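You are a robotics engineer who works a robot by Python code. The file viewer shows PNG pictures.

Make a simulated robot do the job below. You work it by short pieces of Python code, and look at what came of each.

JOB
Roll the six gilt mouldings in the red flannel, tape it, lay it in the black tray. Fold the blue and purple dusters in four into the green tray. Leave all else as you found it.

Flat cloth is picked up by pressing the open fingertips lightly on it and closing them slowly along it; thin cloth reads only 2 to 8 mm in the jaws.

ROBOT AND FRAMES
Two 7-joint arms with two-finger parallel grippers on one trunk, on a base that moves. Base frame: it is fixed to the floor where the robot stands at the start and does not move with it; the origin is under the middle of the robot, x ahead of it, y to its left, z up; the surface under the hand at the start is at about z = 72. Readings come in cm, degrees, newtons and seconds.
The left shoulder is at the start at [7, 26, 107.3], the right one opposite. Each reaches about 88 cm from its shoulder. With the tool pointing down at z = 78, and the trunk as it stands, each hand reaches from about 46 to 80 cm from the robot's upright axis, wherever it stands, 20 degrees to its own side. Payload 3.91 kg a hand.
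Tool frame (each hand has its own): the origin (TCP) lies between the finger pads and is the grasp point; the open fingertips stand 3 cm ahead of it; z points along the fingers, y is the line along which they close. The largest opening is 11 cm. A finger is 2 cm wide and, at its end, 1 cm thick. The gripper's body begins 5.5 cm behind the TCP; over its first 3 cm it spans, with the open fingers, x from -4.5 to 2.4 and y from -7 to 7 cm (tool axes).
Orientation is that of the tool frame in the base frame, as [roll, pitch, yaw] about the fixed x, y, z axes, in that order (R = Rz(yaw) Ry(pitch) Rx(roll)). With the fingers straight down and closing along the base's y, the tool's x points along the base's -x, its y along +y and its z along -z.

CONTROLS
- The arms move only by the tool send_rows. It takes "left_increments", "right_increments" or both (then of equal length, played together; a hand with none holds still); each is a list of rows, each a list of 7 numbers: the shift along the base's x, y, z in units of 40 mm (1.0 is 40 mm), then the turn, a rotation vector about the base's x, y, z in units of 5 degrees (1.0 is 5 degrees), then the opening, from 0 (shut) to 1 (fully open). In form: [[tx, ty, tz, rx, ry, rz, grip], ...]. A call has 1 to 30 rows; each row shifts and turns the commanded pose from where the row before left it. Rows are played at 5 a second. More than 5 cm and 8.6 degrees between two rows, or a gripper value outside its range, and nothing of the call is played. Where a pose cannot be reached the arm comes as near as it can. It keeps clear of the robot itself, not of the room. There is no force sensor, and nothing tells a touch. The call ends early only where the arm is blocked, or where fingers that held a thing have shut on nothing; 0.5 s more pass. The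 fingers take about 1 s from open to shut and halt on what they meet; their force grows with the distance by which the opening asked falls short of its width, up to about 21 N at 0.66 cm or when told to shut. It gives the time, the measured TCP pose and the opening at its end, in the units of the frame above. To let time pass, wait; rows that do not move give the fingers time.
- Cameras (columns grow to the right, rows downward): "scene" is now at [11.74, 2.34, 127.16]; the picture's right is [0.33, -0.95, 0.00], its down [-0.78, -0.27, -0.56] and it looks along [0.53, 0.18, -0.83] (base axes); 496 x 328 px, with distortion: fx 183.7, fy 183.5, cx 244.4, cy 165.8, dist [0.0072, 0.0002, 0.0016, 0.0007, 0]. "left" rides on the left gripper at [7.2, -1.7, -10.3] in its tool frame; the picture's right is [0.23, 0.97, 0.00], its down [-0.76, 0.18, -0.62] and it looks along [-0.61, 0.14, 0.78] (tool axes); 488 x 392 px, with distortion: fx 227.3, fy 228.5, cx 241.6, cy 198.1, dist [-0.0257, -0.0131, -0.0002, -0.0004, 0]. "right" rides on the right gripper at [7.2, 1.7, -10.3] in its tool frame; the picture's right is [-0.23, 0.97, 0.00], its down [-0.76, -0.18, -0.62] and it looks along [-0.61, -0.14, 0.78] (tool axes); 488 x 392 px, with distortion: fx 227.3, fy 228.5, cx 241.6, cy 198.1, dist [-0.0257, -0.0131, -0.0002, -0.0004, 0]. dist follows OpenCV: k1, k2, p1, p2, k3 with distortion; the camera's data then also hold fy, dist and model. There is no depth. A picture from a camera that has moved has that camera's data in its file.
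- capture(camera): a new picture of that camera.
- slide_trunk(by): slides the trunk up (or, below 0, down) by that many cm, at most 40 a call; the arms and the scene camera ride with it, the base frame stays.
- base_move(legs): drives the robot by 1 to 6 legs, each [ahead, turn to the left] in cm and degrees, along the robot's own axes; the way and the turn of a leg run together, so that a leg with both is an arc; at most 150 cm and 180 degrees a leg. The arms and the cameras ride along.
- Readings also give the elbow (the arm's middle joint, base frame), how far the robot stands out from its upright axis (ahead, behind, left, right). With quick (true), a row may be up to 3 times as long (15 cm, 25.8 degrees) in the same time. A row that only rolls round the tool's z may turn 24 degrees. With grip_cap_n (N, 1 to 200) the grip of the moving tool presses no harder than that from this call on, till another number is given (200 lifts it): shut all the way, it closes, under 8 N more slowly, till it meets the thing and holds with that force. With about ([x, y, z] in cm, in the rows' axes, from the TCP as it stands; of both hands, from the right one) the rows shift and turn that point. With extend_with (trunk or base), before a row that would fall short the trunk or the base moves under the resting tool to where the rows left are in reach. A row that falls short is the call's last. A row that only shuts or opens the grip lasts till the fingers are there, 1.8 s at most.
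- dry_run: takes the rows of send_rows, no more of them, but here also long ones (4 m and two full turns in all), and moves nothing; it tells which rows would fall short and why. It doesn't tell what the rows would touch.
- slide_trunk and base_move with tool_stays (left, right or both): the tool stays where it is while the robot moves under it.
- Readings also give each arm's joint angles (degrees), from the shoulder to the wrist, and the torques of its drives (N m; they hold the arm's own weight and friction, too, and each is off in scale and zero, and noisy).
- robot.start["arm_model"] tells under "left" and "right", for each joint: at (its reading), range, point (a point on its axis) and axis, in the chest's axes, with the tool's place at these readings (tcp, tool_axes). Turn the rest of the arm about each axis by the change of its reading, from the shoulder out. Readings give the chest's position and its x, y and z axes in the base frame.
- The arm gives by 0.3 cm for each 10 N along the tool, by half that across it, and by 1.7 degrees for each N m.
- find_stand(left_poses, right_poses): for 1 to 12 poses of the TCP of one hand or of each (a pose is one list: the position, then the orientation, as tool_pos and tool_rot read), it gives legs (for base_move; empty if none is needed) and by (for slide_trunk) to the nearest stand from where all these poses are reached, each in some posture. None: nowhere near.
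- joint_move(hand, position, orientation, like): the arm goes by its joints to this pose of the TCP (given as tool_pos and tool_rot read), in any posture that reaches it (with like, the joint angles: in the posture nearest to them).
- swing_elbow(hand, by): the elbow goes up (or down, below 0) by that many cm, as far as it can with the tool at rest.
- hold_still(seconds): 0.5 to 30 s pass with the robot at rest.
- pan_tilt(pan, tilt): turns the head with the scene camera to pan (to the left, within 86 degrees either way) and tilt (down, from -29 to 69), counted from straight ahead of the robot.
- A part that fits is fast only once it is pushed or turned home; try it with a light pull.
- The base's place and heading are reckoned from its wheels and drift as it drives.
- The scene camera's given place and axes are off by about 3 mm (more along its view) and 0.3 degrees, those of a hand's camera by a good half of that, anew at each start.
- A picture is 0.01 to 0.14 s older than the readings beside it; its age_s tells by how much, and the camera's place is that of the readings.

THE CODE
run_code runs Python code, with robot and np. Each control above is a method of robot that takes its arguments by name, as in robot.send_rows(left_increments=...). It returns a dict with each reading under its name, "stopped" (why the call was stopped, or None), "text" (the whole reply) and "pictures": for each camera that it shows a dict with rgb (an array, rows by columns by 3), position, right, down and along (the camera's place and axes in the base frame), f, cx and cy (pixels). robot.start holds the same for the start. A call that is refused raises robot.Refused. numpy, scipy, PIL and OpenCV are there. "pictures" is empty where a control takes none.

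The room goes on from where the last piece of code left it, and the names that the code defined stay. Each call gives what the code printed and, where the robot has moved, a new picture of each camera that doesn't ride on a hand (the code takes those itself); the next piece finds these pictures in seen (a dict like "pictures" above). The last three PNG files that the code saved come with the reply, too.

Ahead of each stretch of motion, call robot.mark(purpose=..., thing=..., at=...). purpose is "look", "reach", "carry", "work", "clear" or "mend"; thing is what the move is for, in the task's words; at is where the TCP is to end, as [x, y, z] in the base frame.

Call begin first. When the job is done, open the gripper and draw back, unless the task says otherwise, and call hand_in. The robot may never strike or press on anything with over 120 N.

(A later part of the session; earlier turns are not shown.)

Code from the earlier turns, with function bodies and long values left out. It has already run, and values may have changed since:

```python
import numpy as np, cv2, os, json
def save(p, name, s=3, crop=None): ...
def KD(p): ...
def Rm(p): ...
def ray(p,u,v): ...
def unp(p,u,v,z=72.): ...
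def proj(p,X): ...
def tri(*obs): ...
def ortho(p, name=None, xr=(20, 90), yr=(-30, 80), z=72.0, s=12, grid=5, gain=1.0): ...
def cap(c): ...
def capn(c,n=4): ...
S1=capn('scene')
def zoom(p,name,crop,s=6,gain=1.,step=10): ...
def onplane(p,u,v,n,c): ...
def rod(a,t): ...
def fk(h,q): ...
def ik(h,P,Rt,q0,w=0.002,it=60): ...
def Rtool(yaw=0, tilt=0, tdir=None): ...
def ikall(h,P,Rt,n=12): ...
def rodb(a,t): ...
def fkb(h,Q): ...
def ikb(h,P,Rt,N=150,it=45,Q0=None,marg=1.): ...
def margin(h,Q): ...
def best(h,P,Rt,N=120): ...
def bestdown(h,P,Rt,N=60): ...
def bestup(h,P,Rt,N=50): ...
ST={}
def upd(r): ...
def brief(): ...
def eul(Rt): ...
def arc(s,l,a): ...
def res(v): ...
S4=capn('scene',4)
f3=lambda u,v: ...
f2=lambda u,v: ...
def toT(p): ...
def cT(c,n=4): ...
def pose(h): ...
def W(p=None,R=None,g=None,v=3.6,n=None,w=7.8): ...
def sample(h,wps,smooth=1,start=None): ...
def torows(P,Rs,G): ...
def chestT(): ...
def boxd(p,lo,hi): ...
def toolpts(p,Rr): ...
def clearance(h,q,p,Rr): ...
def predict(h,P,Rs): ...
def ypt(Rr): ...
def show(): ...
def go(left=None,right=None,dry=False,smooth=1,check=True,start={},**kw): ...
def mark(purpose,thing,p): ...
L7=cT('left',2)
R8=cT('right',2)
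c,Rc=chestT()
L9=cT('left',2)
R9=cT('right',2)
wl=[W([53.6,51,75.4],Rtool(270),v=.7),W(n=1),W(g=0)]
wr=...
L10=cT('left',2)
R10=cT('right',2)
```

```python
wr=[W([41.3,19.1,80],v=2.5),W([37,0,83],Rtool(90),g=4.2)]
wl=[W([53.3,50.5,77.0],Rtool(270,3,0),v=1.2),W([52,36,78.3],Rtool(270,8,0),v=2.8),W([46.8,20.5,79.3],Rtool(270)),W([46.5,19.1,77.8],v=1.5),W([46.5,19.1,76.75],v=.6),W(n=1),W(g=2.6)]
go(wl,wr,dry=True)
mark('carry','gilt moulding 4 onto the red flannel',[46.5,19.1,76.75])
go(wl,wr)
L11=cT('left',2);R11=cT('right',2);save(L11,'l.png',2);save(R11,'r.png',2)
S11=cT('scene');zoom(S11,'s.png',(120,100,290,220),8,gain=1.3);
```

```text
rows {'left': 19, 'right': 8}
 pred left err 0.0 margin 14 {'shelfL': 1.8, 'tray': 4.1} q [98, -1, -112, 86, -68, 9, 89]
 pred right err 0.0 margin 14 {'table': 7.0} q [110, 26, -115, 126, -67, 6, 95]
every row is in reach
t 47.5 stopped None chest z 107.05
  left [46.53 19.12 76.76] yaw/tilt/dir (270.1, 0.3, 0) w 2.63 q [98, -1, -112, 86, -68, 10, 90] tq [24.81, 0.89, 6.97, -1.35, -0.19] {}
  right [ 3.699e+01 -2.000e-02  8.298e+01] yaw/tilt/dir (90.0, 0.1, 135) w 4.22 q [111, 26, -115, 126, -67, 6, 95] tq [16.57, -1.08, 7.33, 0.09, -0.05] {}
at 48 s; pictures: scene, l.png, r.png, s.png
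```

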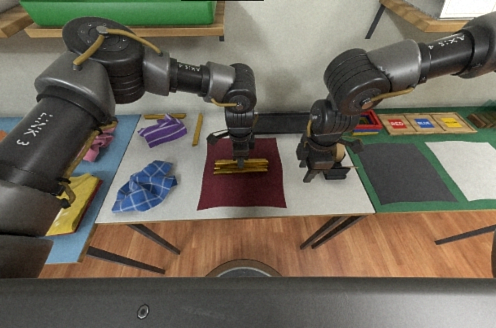

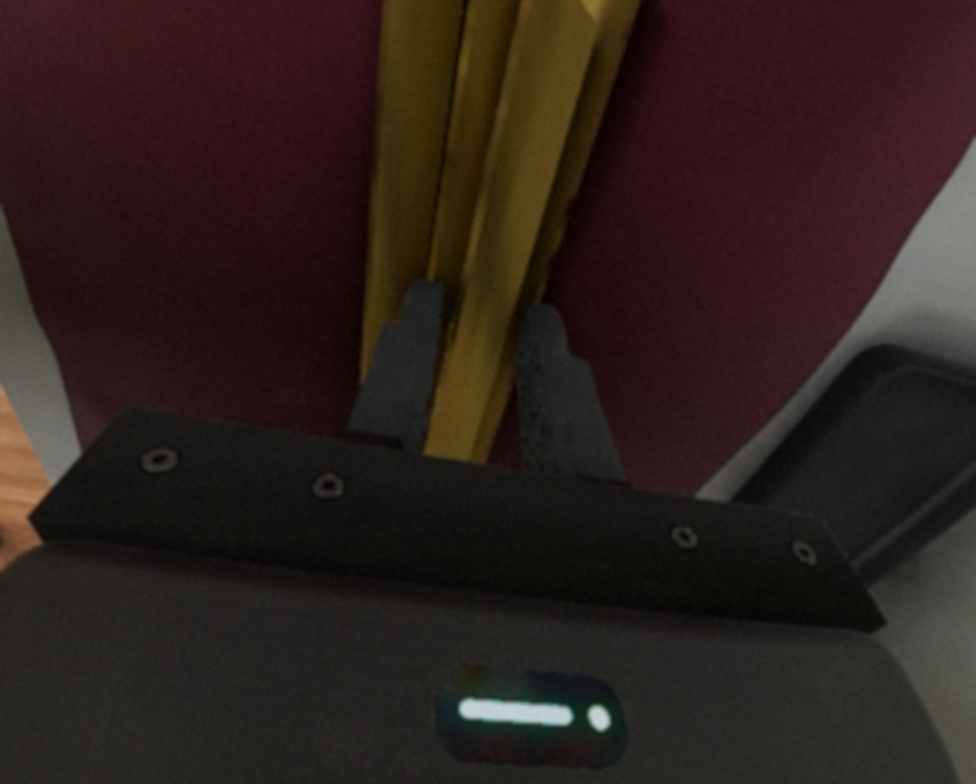

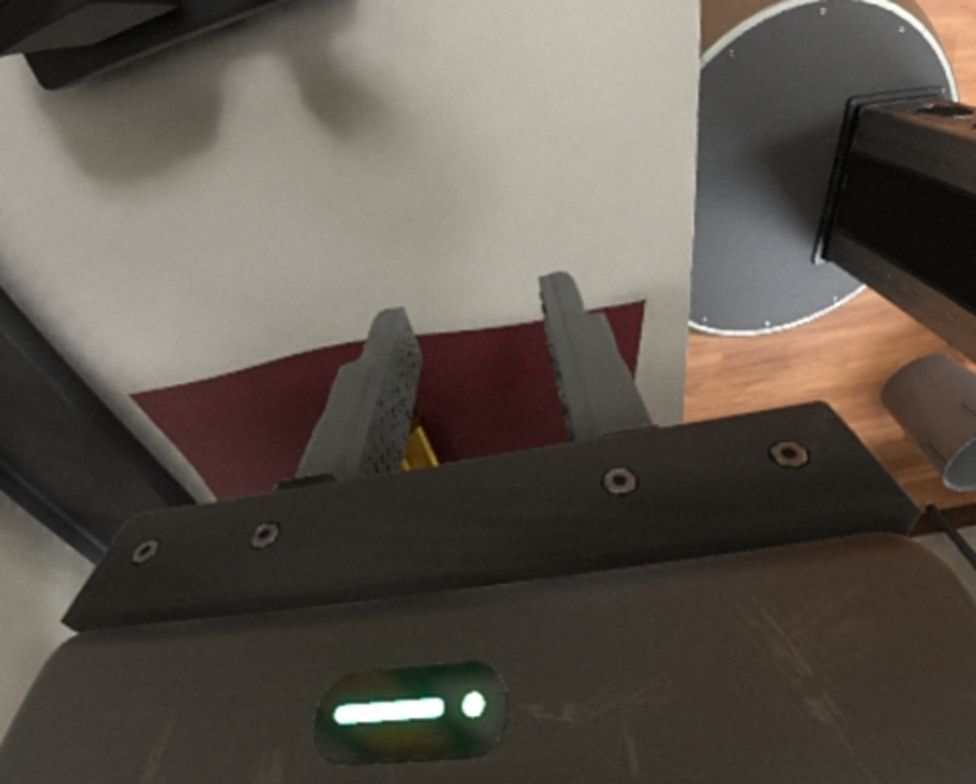

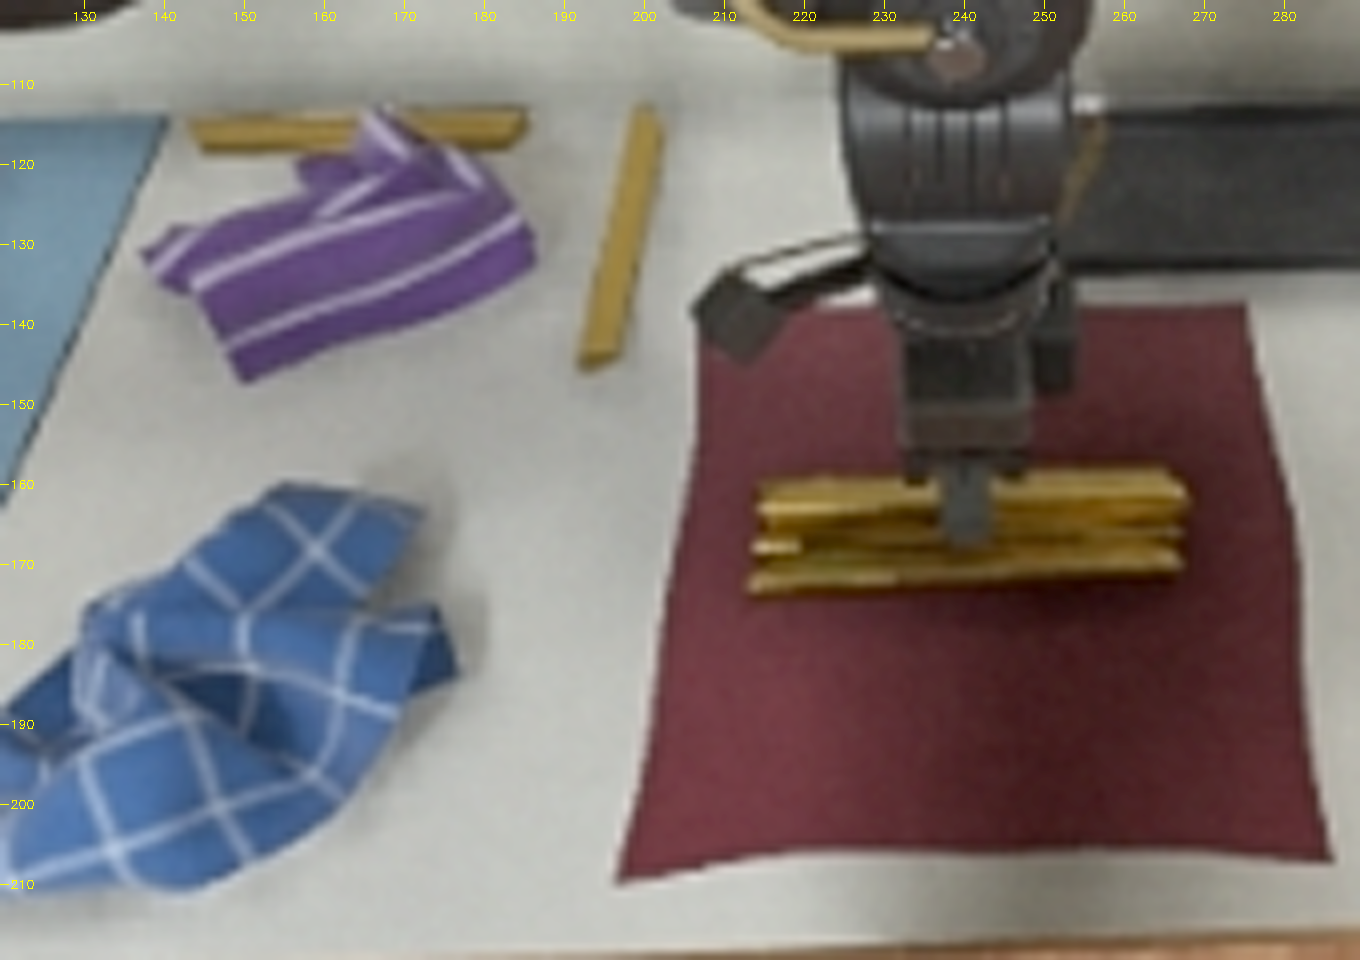

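```python
np.set_printoptions(suppress=True,precision=2,linewidth=160)
wl=[W([46.5,19.1,79.5],v=2),W([54,31,79.3],Rtool(320,14,0),g=4.2),W([63.5,37,77.8],Rtool(357.4,18,-2.6))]
go(wl,None,dry=True)
```

```text
rows {'left': 14}
 pred left err 0.0 margin 14 {'shelfL': 0.7, 'tray': 2.8} q [94, 20, -107, 73, -65, -6, 143]
every row is in reach
at 48 s; pictures: scene
```

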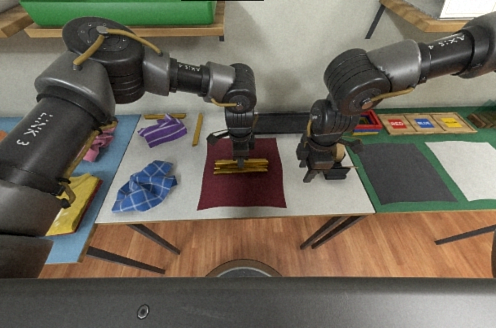

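```python
wl=[W([46.5,19.1,79.3],v=2),W([53,29,77.8],Rtool(315,24,0),g=4.2),W([63.2,37,77.0],Rtool(357.4,26,-2.6))]
go(wl,None,dry=True)
def posecheck(h,p,Rt,q0=None):
    c,Rc=chestT();q,e=ik(h,Rc.T@(np.array(p,float)-c),Rc.T@Rt,ST[h+'_joint angles'] if q0 is None else q0)
    print(p,'e %.1f'%e,q.round(),{k:round(float(v),1) for k,v in clearance(h,q,np.array(p,float),Rt).items() if v<12},(c+fk(h,q)[2]@Rc.T)[3:6].round().tolist());return q
posecheck('left',[63.9,37,75.45],Rtool(357.4,20,-2.6),[94,20,-107,73,-65,-6,143]);
```

```text
rows {'left': 15}
 pred left err 0.0 margin 14 {'shelfL': 3.3, 'tray': 5.3} q [92, 23, -107, 82, -60, -18, 147]
every row is in reach
[63.9, 37, 75.45] e 0.0 [  91.   20. -108.   73.  -62.  -10.  143.] {'shelfL': 3.4, 'tray': 5.6, 'wall': 10.2, 'table': 7.8} [[40.0, 54.0, 107.0], [56.0, 38.0, 101.0], [57.0, 37.0, 93.0]]
at 48 s; pictures: scene
```

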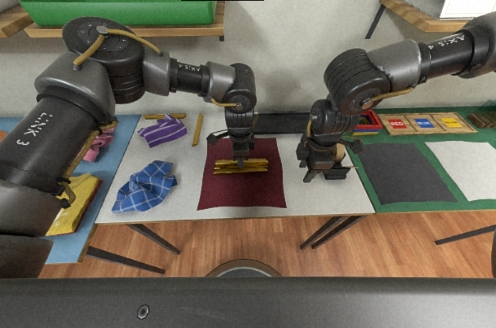

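```python
mark('reach','gilt moulding 5',[63.9,37,75.45])
go(wl,None)
L12=cT('left',4);save(L12,'l.png',2)
ortho(L12,'o1.png',xr=(52,80),yr=(26,62),z=72.1,s=28,gain=1.6,grid=2);
S12=cT('scene');zoom(S12,'s.png',(190,130,290,220),10,gain=1.3);
```

```text
t 51.1 stopped None chest z 107.14
  left [63.23 37.06 77.1 ] yaw/tilt/dir (357.5, 26.1, -3) w 4.22 q [92, 24, -107, 82, -60, -18, 146] tq [25.4, -1.15, 6.77, -0.33, 0.44] {'shelfL': 3.3}
  right [36.99 -0.02 82.99] yaw/tilt/dir (90.0, 0.1, 135) w 4.22 q [111, 26, -115, 126, -67, 6, 95] tq [16.27, -0.86, 7.4, -0.2, -0.02] {}
at 51 s; pictures: scene, l.png, o1.png, s.png
```

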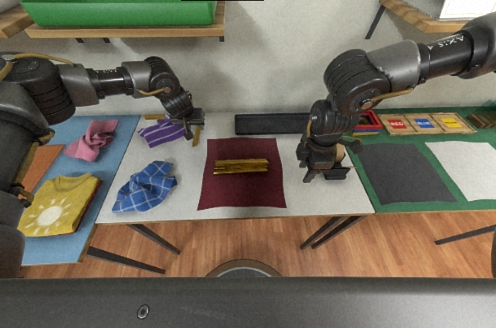

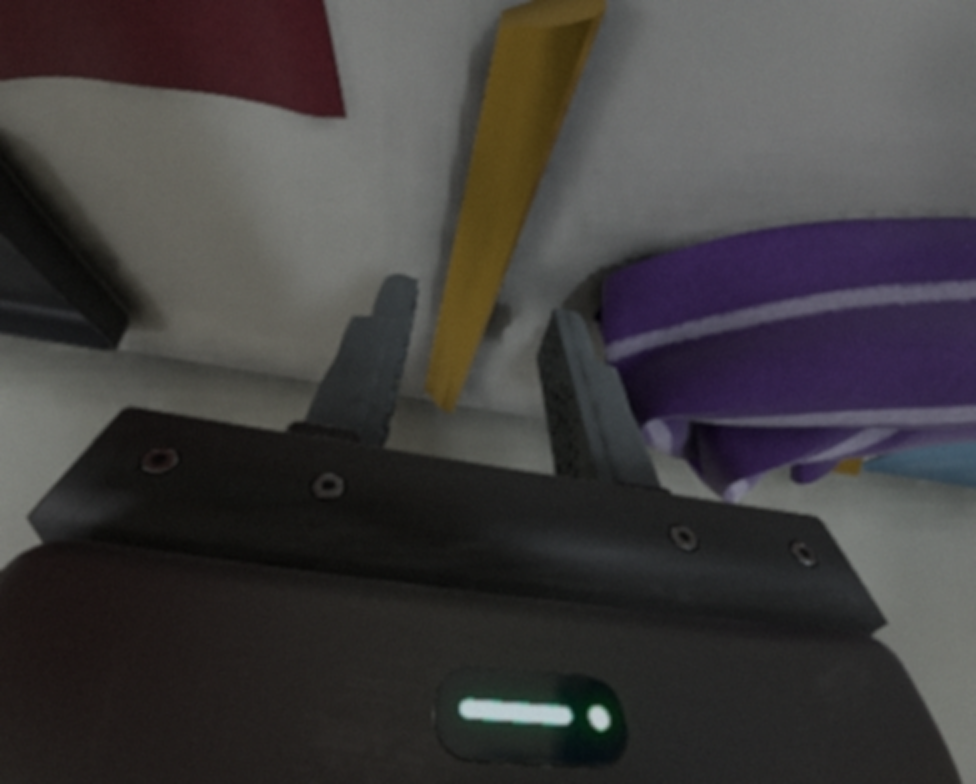

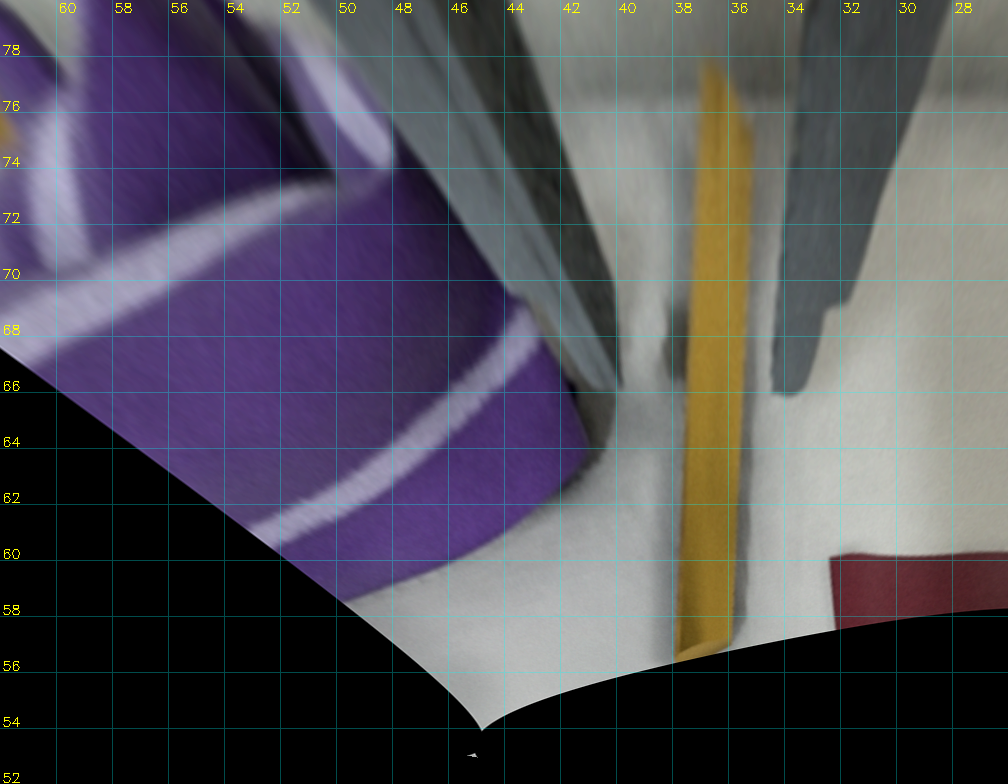

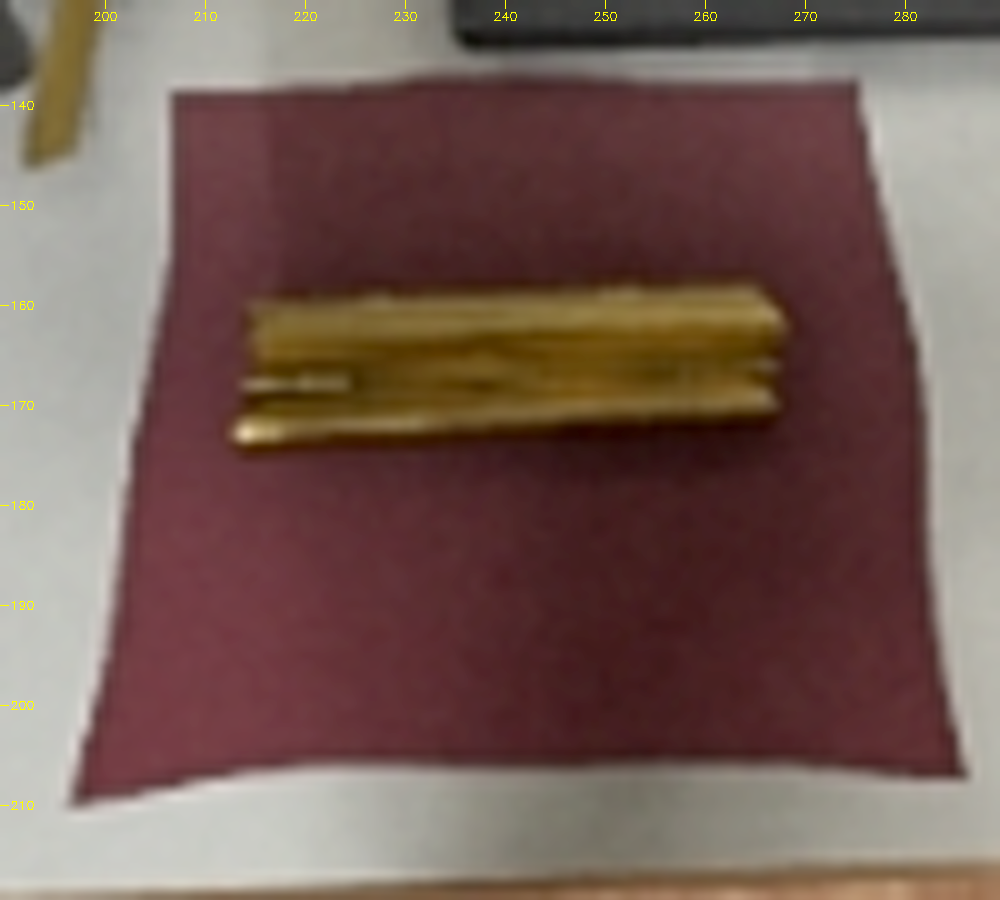

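```python
mark('reach','gilt moulding 5',[64.2,36.6,75.45])
go([W([64.2,36.6,75.45],Rtool(357.6,20,-2.4),v=.8),W(n=1),W(g=0)],None)
Ryf=lambda a:rod(np.array([0,-1.,0]),np.radians(a))   # lean forward by a
Rp=Ryf(20)@Rtool(270,20,270)
wl=[W([62.5,36.2,76.6],Rtool(357.6,22,-2.4),v=1.5),W([54,30,78.3],Rtool(345,22,-15),v=3),W([44.5,21.5,80],Rp),W([43,20.2,78.4],v=1.5),W([43,20.2,77.2],v=.6),W(n=1),W(g=2.6)]
go(wl,None,dry=True)
```

```text
t 53.9 stopped None chest z 107.14
  left [64.17 36.53 75.4 ] yaw/tilt/dir (357.2, 19.7, -3) w 1.7 q [91, 19, -107, 71, -62, -9, 142] tq [27.54, -0.46, 7.19, -1.34, 0.27] {'shelfL': 3.4}
  right [37.   -0.03 82.97] yaw/tilt/dir (90.0, 0.1, 135) w 4.22 q [111, 26, -115, 126, -67, 6, 95] tq [16.51, -1.07, 7.33, 0.29, 0.01] {}
rows {'left': 22}
 pred left err 0.0 margin 17 {'shelfL': 2.9, 'tray': 4.9, 'table': 6.9} q [94, 14, -109, 117, -56, -28, 95]
every row is in reach
at 54 s; pictures: scene
```

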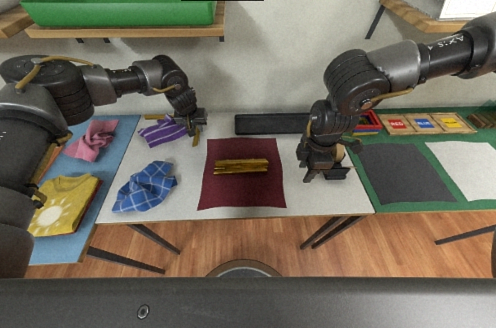

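```python
mark('carry','gilt moulding 5 onto the red flannel',[43,20.2,77.2])
go(wl,None)
L13=cT('left',4);save(L13,'l.png',2)
S13=cT('scene',8);zoom(S13,'s.png',(120,100,290,220),8,gain=1.3);
print([unp(S13,*uv,z).round(2) for uv,z in [((144.5,118.3),72.1),((184,117),72.1),((142.7,114),73.4),((185.5,112.7),73.4)]])
print([unp(L9,*proj(L9,[x,52,72.8])[0],z).round(2) for x,z in [(71.9,72.1),(75.5,73.4),(75.5,72.8)]])
print([unp(L7,*proj(L7,[x,55,72.7])[0],z).round(2) for x,z in [(71.7,72.1),(75.6,73.4),(75.6,72.8)]])
print(tri((L9,*f2(866,390)),(L7,*f2(914,150)))) 
```

```text
t 58.6 stopped None chest z 107.26
  left [43.01 20.22 77.16] yaw/tilt/dir (266.4, 28.2, -47) w 2.63 q [93, 15, -108, 117, -56, -28, 95] tq [22.33, -1.04, 7.29, 0.38, 0.4] {}
  right [36.99 -0.02 82.98] yaw/tilt/dir (90.0, 0.1, 135) w 4.22 q [110, 26, -115, 126, -67, 6, 95] tq [16.41, -0.76, 7.05, -0.08, -0.05] {}
[array([73.67, 61.85, 72.1 ]), array([73.92, 44.33, 72.1 ]), array([75.03, 62.44, 73.4 ]), array([75.25, 43.52, 73.4 ])]
[array([72.97, 51.69, 72.1 ]), array([74.44, 52.27, 73.4 ]), array([75.5, 52. , 72.8])]
[array([72.72, 55.17, 72.1 ]), array([74.27, 54.8 , 73.4 ]), array([75.41, 54.97, 72.8 ])]
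(array([70.06, 50.73, 75.08]), [0.22, 0.22])
at 59 s; pictures: scene, l.png, s.png
```

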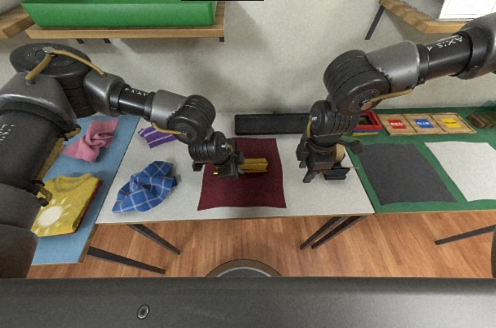

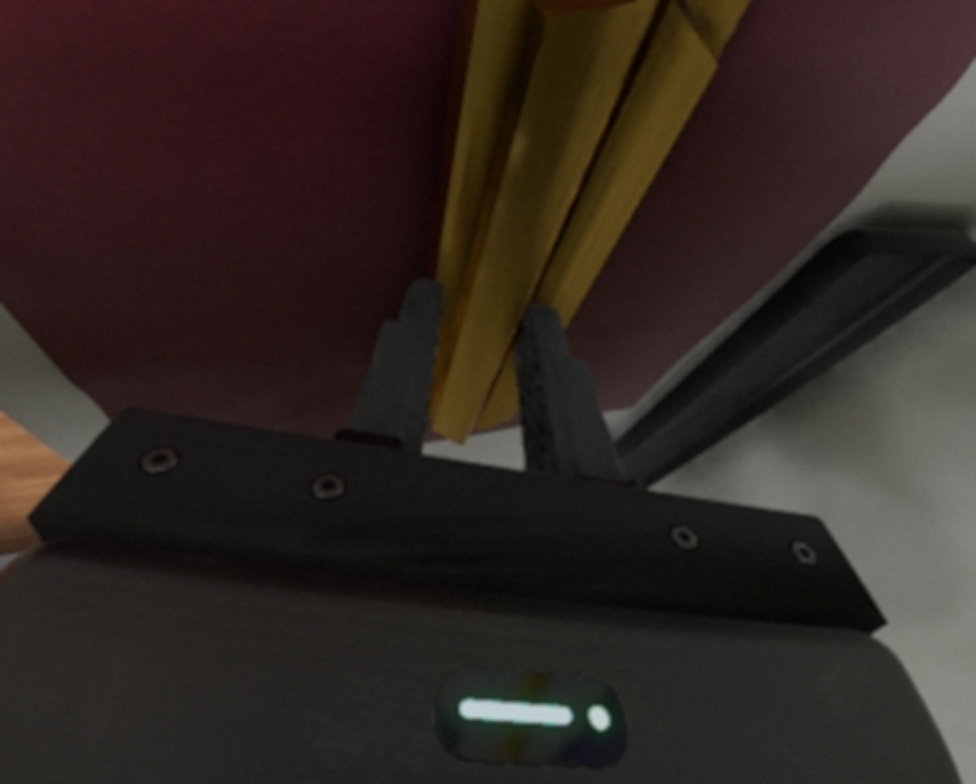

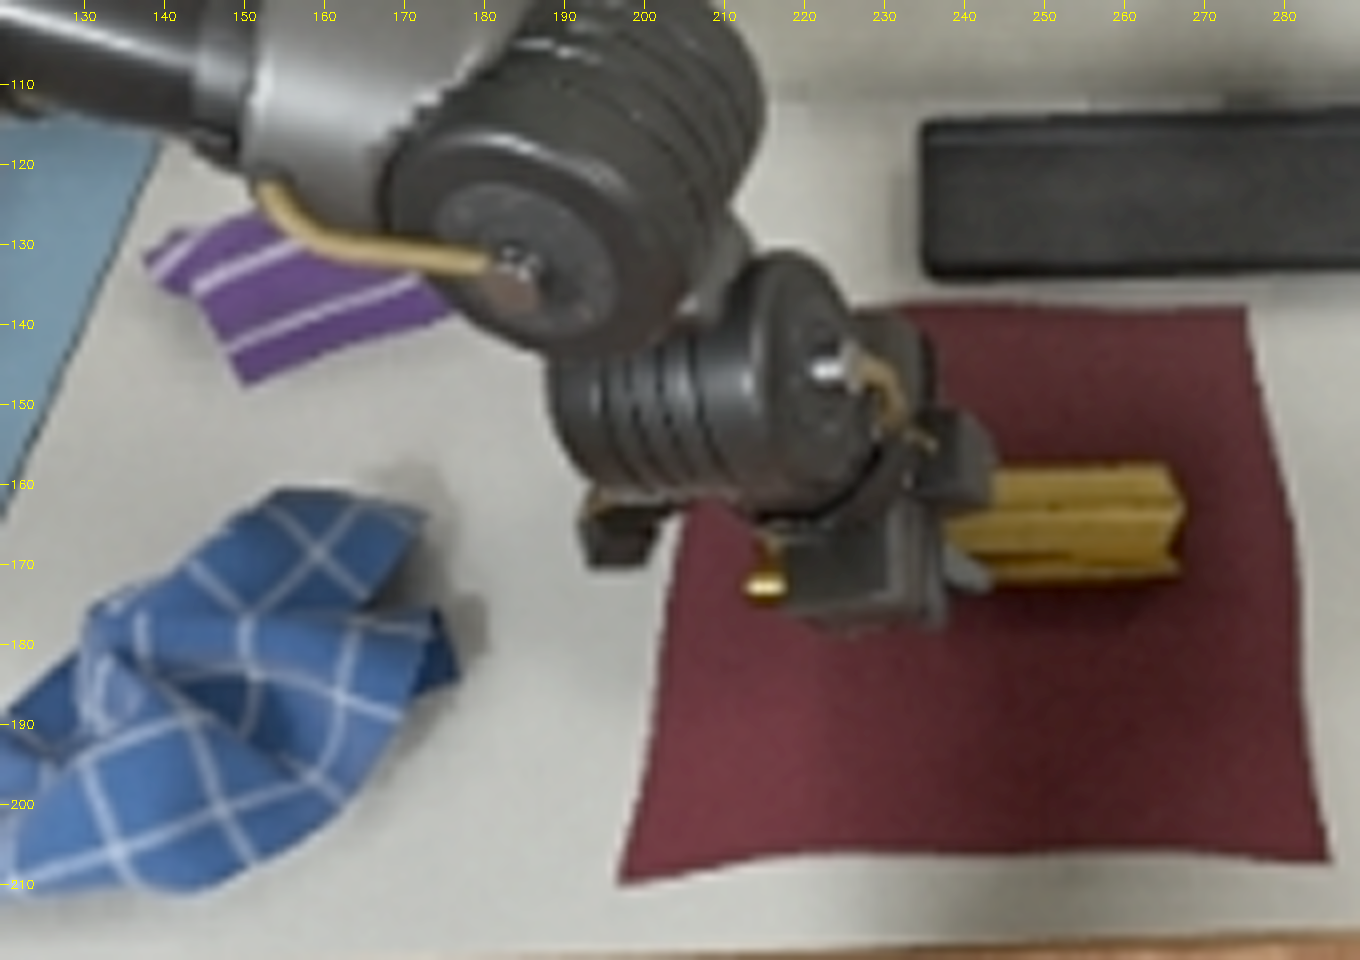

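```python
def intool(p,h):
    P,Rr=pose(h);q=dict(p);q['position']=Rr.T@(p['position']-P)
    for k in('right','down','along'):q[k]=Rr.T@p[k]
    return q
Lc=intool(L13,'left');print(Lc['position'])
for nm,uv in [('rail bottom L',(130,408)),('rail bottom R',(820,517)),('rail L',(29,517)),('rail R',(886,622)),('housing L',(0,570)),('housing L2',(45,545)),('housing R',(880,637)),('housing R2',(952,783))]:
    print(nm,[onplane(Lc,*f2(*uv),np.array([1.,0,0]),x).round(2).tolist() for x in (1.5,2.4)], onplane(Lc,*f2(*uv),np.array([0,0,1.]),-5.5).round(2))
for nm,uv in [('tipL in',(443,286)),('tipL out',(410,281)),('stepL',(385,322)),('tipR in',(527,305)),('tipR out',(556,311)),('stepR',(585,363)),('rootL',(348,430)),('rootR',(623,480))]:
    print(nm,onplane(Lc,*f2(*uv),np.array([1.,0,0]),1.0).round(2))
zoom(S4,'z.png',(105,30,215,140),9,gain=1.6);
Rq=cT('right',4)
q=posecheck('left',[72.8,54,75.6],Rtool(270,20,0),[90,25,-110,50,-60,10,60])
q=posecheck('left',[72.6,54,75.6],Rtool(270,24,0),[90,25,-110,50,-60,10,60])
q=posecheck('left',[69.5,54,81],Rtool(270,40,0),[90,25,-110,50,-60,10,60])
```

```text
[  7.28  -1.62 -10.28]
rail bottom L [[1.5, -6.1, -4.79], [2.4, -5.4, -5.65]] [ 2.25 -5.52 -5.5 ]
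rail bottom R [[1.5, 6.78, -4.72], [2.4, 5.47, -5.59]] [ 2.31  5.6  -5.5 ]
rail L [[1.5, -6.16, -6.94], [2.4, -5.45, -7.46]] [-1.   -8.12 -5.5 ]
rail R [[1.5, 6.73, -6.91], [2.4, 5.43, -7.43]] [-0.92 10.23 -5.5 ]
housing L [[1.5, -6.0, -7.67], [2.4, -5.32, -8.08]] [-3.32 -9.66 -5.5 ]
housing L2 [[1.5, -5.73, -7.27], [2.4, -5.09, -7.74]] [-1.91 -8.15 -5.5 ]
housing R [[1.5, 6.39, -7.18], [2.4, 5.14, -7.67]] [-1.65 10.75 -5.5 ]
housing R2 [[1.5, 6.3, -9.36], [2.4, 5.07, -9.5]] [-22.74  39.54  -5.5 ]
tipL in [ 1.   -1.45  2.97]
tipL out [ 1.   -2.46  2.82]
stepL [ 1.   -2.78  0.16]
tipR in [1.   1.28 2.91]
tipR out [1.   2.27 2.94]
stepR [1.   2.74 0.13]
rootL [ 1.   -2.78 -3.95]
rootR [ 1.    2.79 -4.07]
[72.8, 54, 75.6] e 0.0 [  90.   19. -124.   35.  -50.   18.   30.] {'shelfL': 3.3, 'tray': 5.3, 'wall': 0.0, 'table': 6.4} [[40.0, 54.0, 106.0], [63.0, 52.0, 100.0], [66.0, 54.0, 93.0]]
[72.6, 54, 75.6] e 0.0 [  91.   24. -121.   46.  -47.    9.   33.] {'shelfL': 3.3, 'tray': 5.4, 'wall': 0.0, 'table': 5.8} [[39.0, 57.0, 107.0], [61.0, 53.0, 100.0], [65.0, 54.0, 93.0]]
[69.5, 54, 81] e 0.0 [  97.   41. -115.   79.  -40.  -18.   39.] {'shelfL': 2.8, 'tray': 4.7, 'wall': 5.5, 'table': 8.7} [[34.0, 67.0, 109.0], [54.0, 56.0, 102.0], [57.0, 54.0, 96.0]]
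at 59 s; pictures: z.png
```

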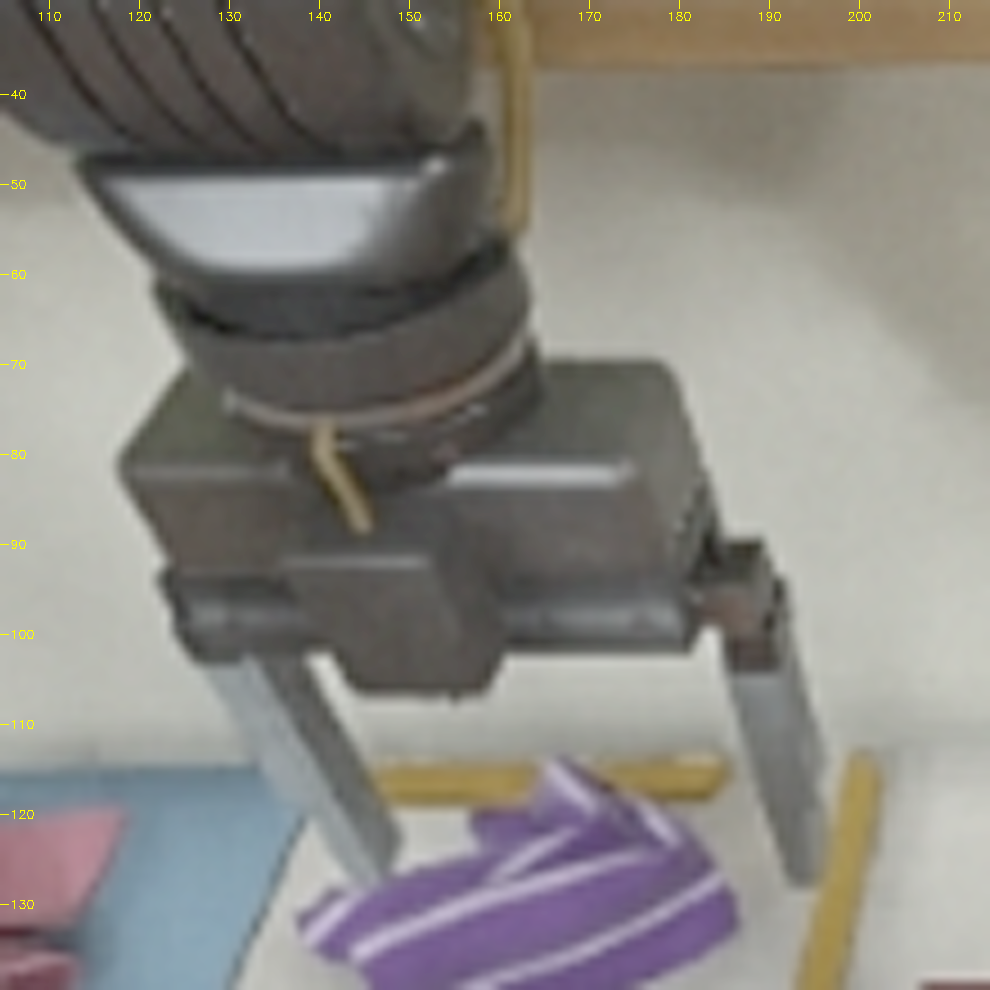

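```python
def toolpts(p,Rr,hw=None):
    hw=5.6 if hw is None else hw
    c=[[x,y,z] for x in(-2.5,2.4) for y in(-hw,hw) for z in(-5.5,-8.5,-11.5)]+[[-4.5,y,z] for y in(-2,2) for z in(-5.5,-10)]+[[x,y,z] for x in(5.5,9.5) for y in(-3.8,3.8) for z in(-9,-13.5)]
    return p+np.array(c)@Rr.T
wl=[W([42.3,20.8,80],v=2),W([51,35,80.5],Rtool(270,35,-5),g=2.9),W([62,52,81.5],Rtool(270,45,0)),W([70,54,80.3],Rtool(270,38,0),v=2.8),W([72.3,54,77.6],Rtool(270,24,0),v=1.3,w=5)]
go(wl,None,dry=True)
```

```text
rows {'left': 19}
 pred left err 0.0 margin 19 {'shelfL': 1.7, 'tray': 3.9, 'wall': 1.6, 'table': 7.3} q [94, 26, -120, 49, -49, 8, 34]
every row is in reach
at 59 s; pictures: scene
```

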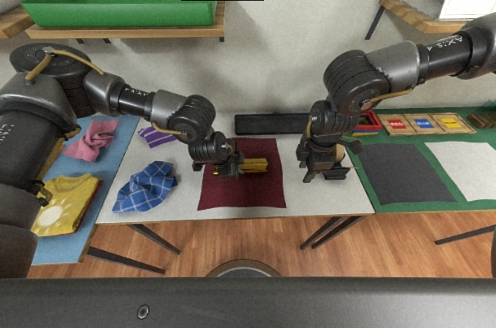

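```python
wl=[W([42.3,20.8,80],v=2),W([51,35,80.3],Rtool(270,42,-5),g=2.9),W([62,53,81.5],Rtool(270,53,0)),W([70,54,80],Rtool(270,44,0),v=2.8),W([72.2,54,77.4],Rtool(270,26,0),v=1.3,w=6)]
S=sample('left',wl);w=predict('left',S[0],S[1])
if w['shelfL']>2.4:
    mark('reach','gilt moulding 6',[72.7,54,75.7])
    go(wl,None)
    L14=cT('left',4);save(L14,'l.png',2)
    ortho(L14,'o1.png',xr=(62,80),yr=(42,66),z=72.8,s=40,gain=1.6,grid=1);
```

```text
pred left err 0.0 margin 18 {'shelfL': 2.1, 'tray': 4.4, 'wall': 2.0, 'table': 7.3} q [94, 27, -120, 53, -47, 5, 35]
at 59 s; pictures: none, as the robot has not moved
```

```python
c,Rc=chestT();q=np.array(ST['left_joint angles'],float)
for p,Rr in zip(S[0],S[1]):
    q,e=ik('left',Rc.T@(p-c),Rc.T@Rr,q,it=15);pts=c+fk('left',q)[2]@Rc.T
    print(p.round(1),round(clearance('left',q,p,Rr)['shelfL'],1),pts[3:6].round().tolist())
zoom(S1,'z.png',(30,70,200,190),7,gain=1.5);
```

```text
[43.  20.2 77.2] 6.5 [[41.0, 51.0, 108.0], [38.0, 29.0, 101.0], [37.0, 27.0, 94.0]]
[42.7 20.5 78.6] 6.5 [[41.0, 51.0, 110.0], [37.0, 29.0, 103.0], [36.0, 27.0, 95.0]]
[42.8 21.4 79.7] 6.6 [[40.0, 52.0, 111.0], [37.0, 30.0, 104.0], [36.0, 28.0, 96.0]]
[44.  23.6 80.1] 6.9 [[40.0, 53.0, 112.0], [37.0, 31.0, 104.0], [36.0, 29.0, 97.0]]
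[45.8 26.5 80.1] 7.2 [[40.0, 54.0, 112.0], [37.0, 32.0, 104.0], [37.0, 31.0, 96.0]]
[47.5 29.3 80.2] 7.4 [[40.0, 55.0, 112.0], [38.0, 33.0, 104.0], [37.0, 33.0, 96.0]]
[49.3 32.2 80.2] 7.7 [[39.0, 56.0, 112.0], [38.0, 34.0, 103.0], [38.0, 34.0, 95.0]]
[51.  35.  80.3] 8.3 [[39.0, 58.0, 112.0], [39.0, 36.0, 102.0], [39.0, 36.0, 95.0]]
[52.8 38.  80.5] 9.4 [[38.0, 61.0, 112.0], [40.0, 39.0, 102.0], [40.0, 39.0, 94.0]]
[54.7 41.  80.7] 9.7 [[36.0, 64.0, 111.0], [41.0, 43.0, 102.0], [41.0, 42.0, 94.0]]
[56.5 44.  80.9] 9.3 [[34.0, 67.0, 110.0], [42.0, 47.0, 101.0], [43.0, 45.0, 94.0]]
[58.3 47.  81.1] 9.2 [[33.0, 70.0, 110.0], [43.0, 51.0, 100.0], [44.0, 47.0, 93.0]]
[60.2 50.  81.3] 9.3 [[31.0, 71.0, 109.0], [44.0, 54.0, 100.0], [45.0, 50.0, 93.0]]
[62.2 52.3 81.3] 8.9 [[30.0, 72.0, 109.0], [45.0, 56.0, 99.0], [47.0, 52.0, 93.0]]
[64.7 53.3 81. ] 7.4 [[31.0, 71.0, 109.0], [47.0, 57.0, 99.0], [50.0, 53.0, 93.0]]
[67.3 53.7 80.5] 5.8 [[33.0, 69.0, 109.0], [50.0, 57.0, 100.0], [53.0, 54.0, 93.0]]
[69.5 53.9 79.9] 4.8 [[34.0, 67.0, 109.0], [53.0, 56.0, 100.0], [56.0, 54.0, 94.0]]
[70.7 54.  79.1] 3.7 [[36.0, 65.0, 109.0], [55.0, 55.0, 101.0], [59.0, 54.0, 94.0]]
[71.5 54.  78.3] 2.7 [[37.0, 63.0, 109.0], [58.0, 55.0, 101.0], [61.0, 54.0, 94.0]]
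[72.2 54.  77.4] 2.1 [[39.0, 59.0, 108.0], [60.0, 53.0, 101.0], [64.0, 54.0, 94.0]]
at 59 s; pictures: z.png
```

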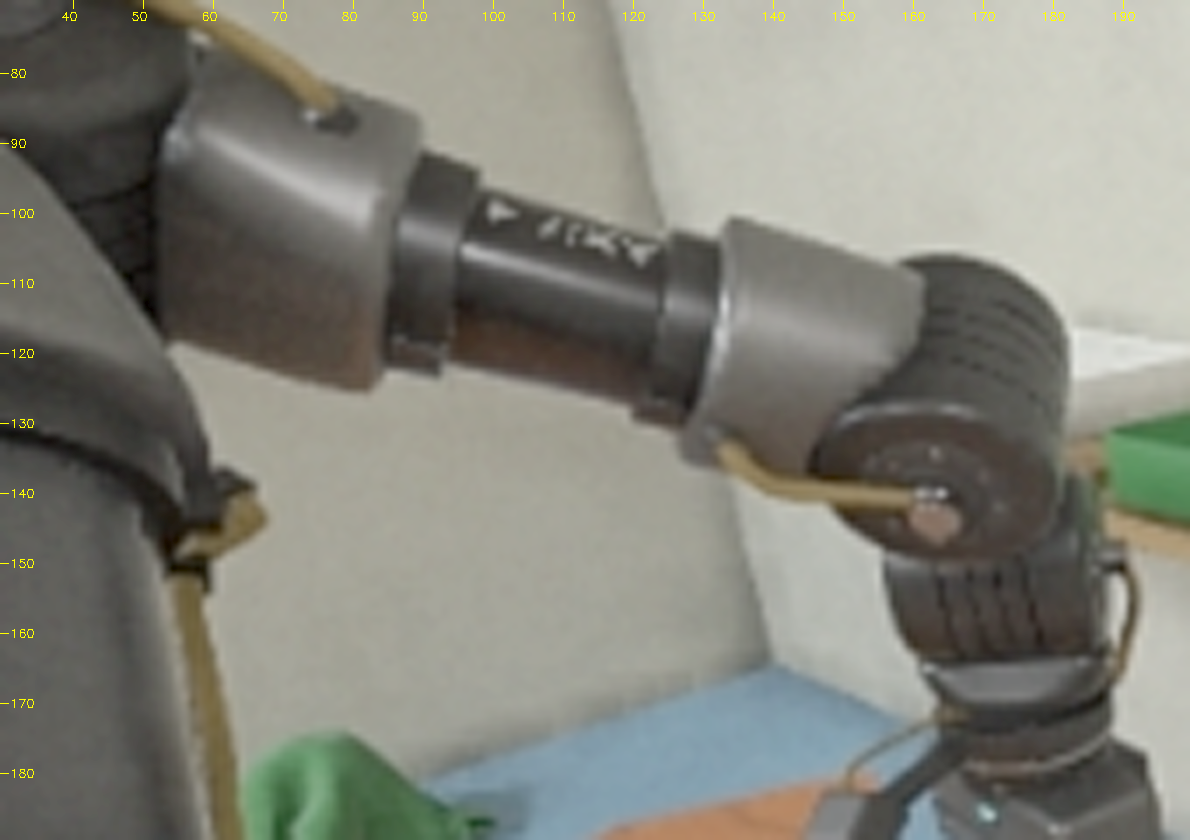

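```python
mark('reach','gilt moulding 6',[72.7,54,75.7])
go(wl,None)
L14=cT('left',4);save(L14,'l.png',2)
ortho(L14,'o1.png',xr=(62,80),yr=(42,66),z=72.8,s=40,gain=1.6,grid=1);
```

```text
t 62.9 stopped None chest z 107.2
  left [72.18 54.   77.49] yaw/tilt/dir (270.2, 25.8, -1) w 2.92 q [94, 27, -120, 52, -47, 6, 35] tq [28.57, -0.5, 5.5, -1.87, 0.64] {'shelfL': 2.1, 'tray': 4.3, 'wall': 2.0}
  right [36.99 -0.01 82.99] yaw/tilt/dir (90.1, 0.1, 135) w 4.22 q [111, 26, -115, 126, -67, 6, 95] tq [16.03, -0.58, 7.41, -0.22, 0.08] {}
at 63 s; pictures: scene, l.png, o1.png
```

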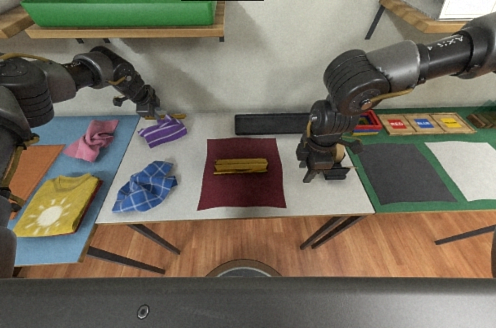

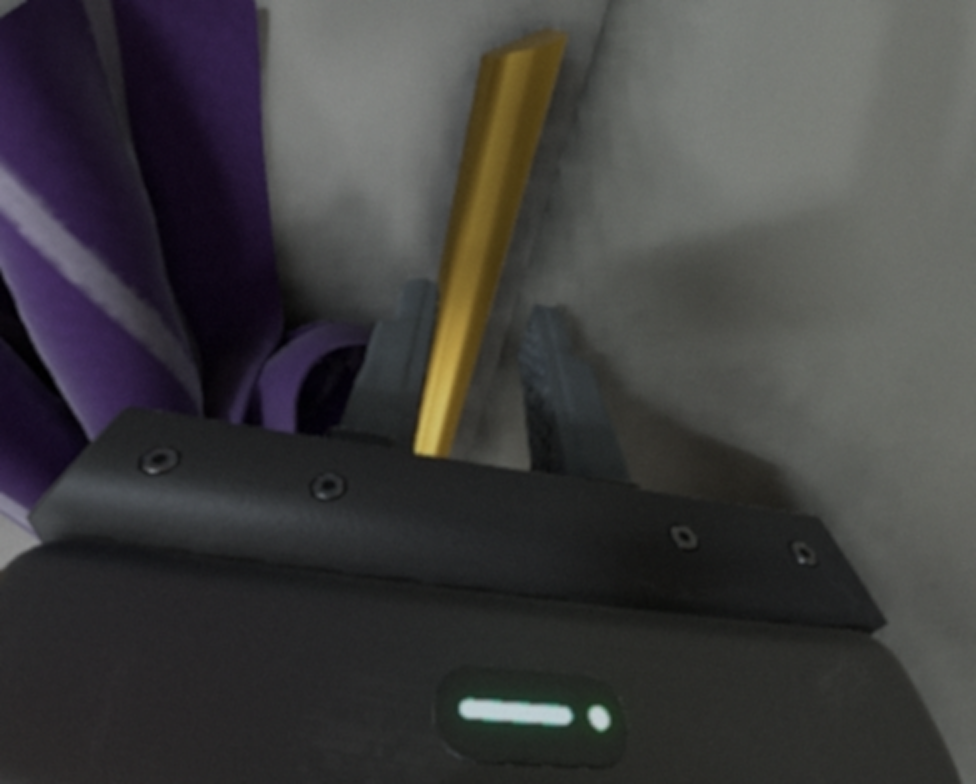

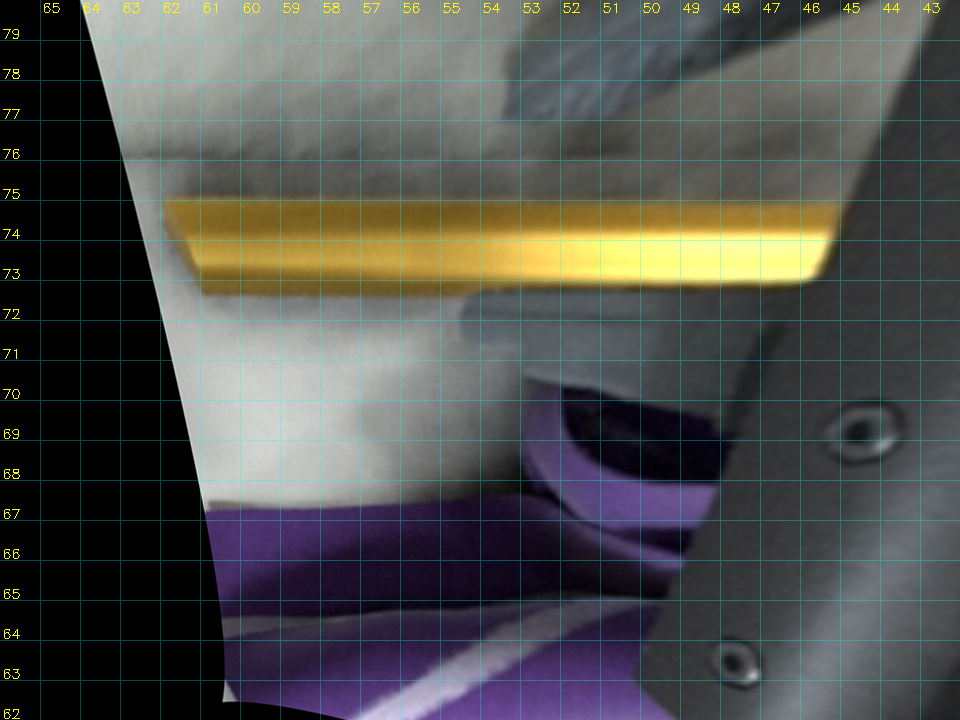

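```python
go([W([72.7,54.2,76.4],Rtool(270,21,0),v=.8),W([72.7,54.2,75.75],v=.4),W(n=1),W(g=0)],None,smooth=0)
L15=cT('left',2);save(L15,'l.png',2)
```

```text
t 65.3 stopped None chest z 107.19
  left [72.74 54.22 75.69] yaw/tilt/dir (270.0, 21.1, 1) w 1.81 q [91, 21, -123, 38, -49, 15, 31] tq [28.87, -1.07, 3.35, -2.63, 0.39] {'shelfL': 3.1, 'wall': 0.8}
  right [36.99 -0.01 82.98] yaw/tilt/dir (90.0, 0.1, 135) w 4.22 q [111, 26, -115, 126, -67, 6, 95] tq [16.7, -0.82, 7.21, 0.0, -0.04] {}
at 65 s; pictures: scene, l.png
```

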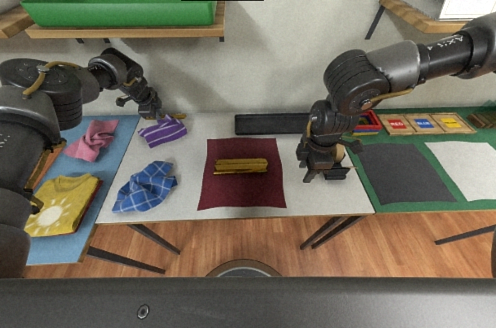

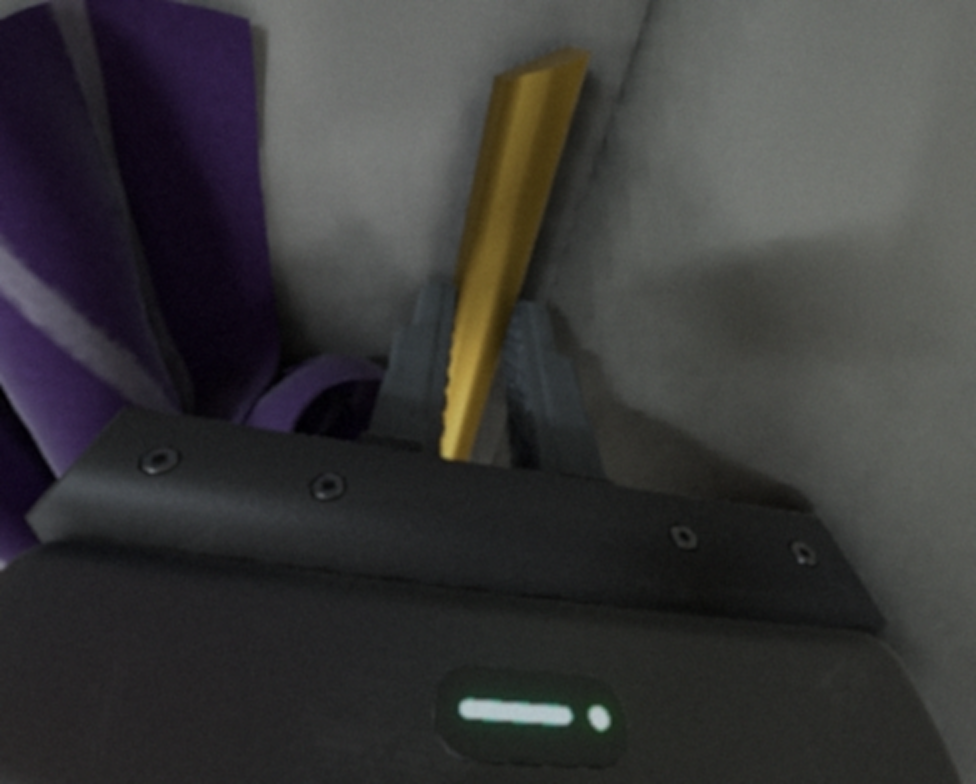

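```python
wl=[W([72.7,53.6,76.6],Rtool(270,23,0),v=.7),W([72.3,34.5,77.4],Rtool(270,28,0),v=2.8),W([58,27,79],Rtool(270,26,0),v=3.2),W([44.6,20.7,80.5],Rtool(270,18,0),v=3.2)]
go(wl,None,dry=True)
S=sample('left',wl);w=predict('left',S[0],S[1])
if w['shelfL']>1.7:
    mark('carry','gilt moulding 6 onto the red flannel',[44.6,20.7,78])
    go(wl,None)
    L16=cT('left',4);zoom(L16,'l.png',(120,0,400,260),4,gain=1.6)
    ortho(L16,'o1.png',xr=(38,54),yr=(8,32),z=74.2,s=40,gain=1.6,grid=1);
```

```text
rows {'left': 20}
 pred left err 0.0 margin 3 {'shelfL': 1.9, 'tray': 4.0, 'wall': 0.8, 'table': 6.8} q [98, 2, -103, 106, -81, -13, 106]
every row is in reach
 pred left err 0.0 margin 3 {'shelfL': 1.9, 'tray': 4.0, 'wall': 0.8, 'table': 6.8} q [98, 2, -103, 106, -81, -13, 106]
t 69.8 stopped None chest z 107.23
  left [44.54 20.66 80.51] yaw/tilt/dir (269.8, 18.1, 1) w 1.81 q [106, -1, -114, 108, -68, -9, 109] tq [21.86, 2.07, 6.33, -1.03, -0.2] {}
  right [36.99 -0.04 82.96] yaw/tilt/dir (90.0, 0.1, 135) w 4.22 q [111, 26, -115, 126, -67, 6, 95] tq [17.12, -0.77, 7.58, 0.01, -0.11] {}
at 70 s; pictures: scene, l.png, o1.png
```

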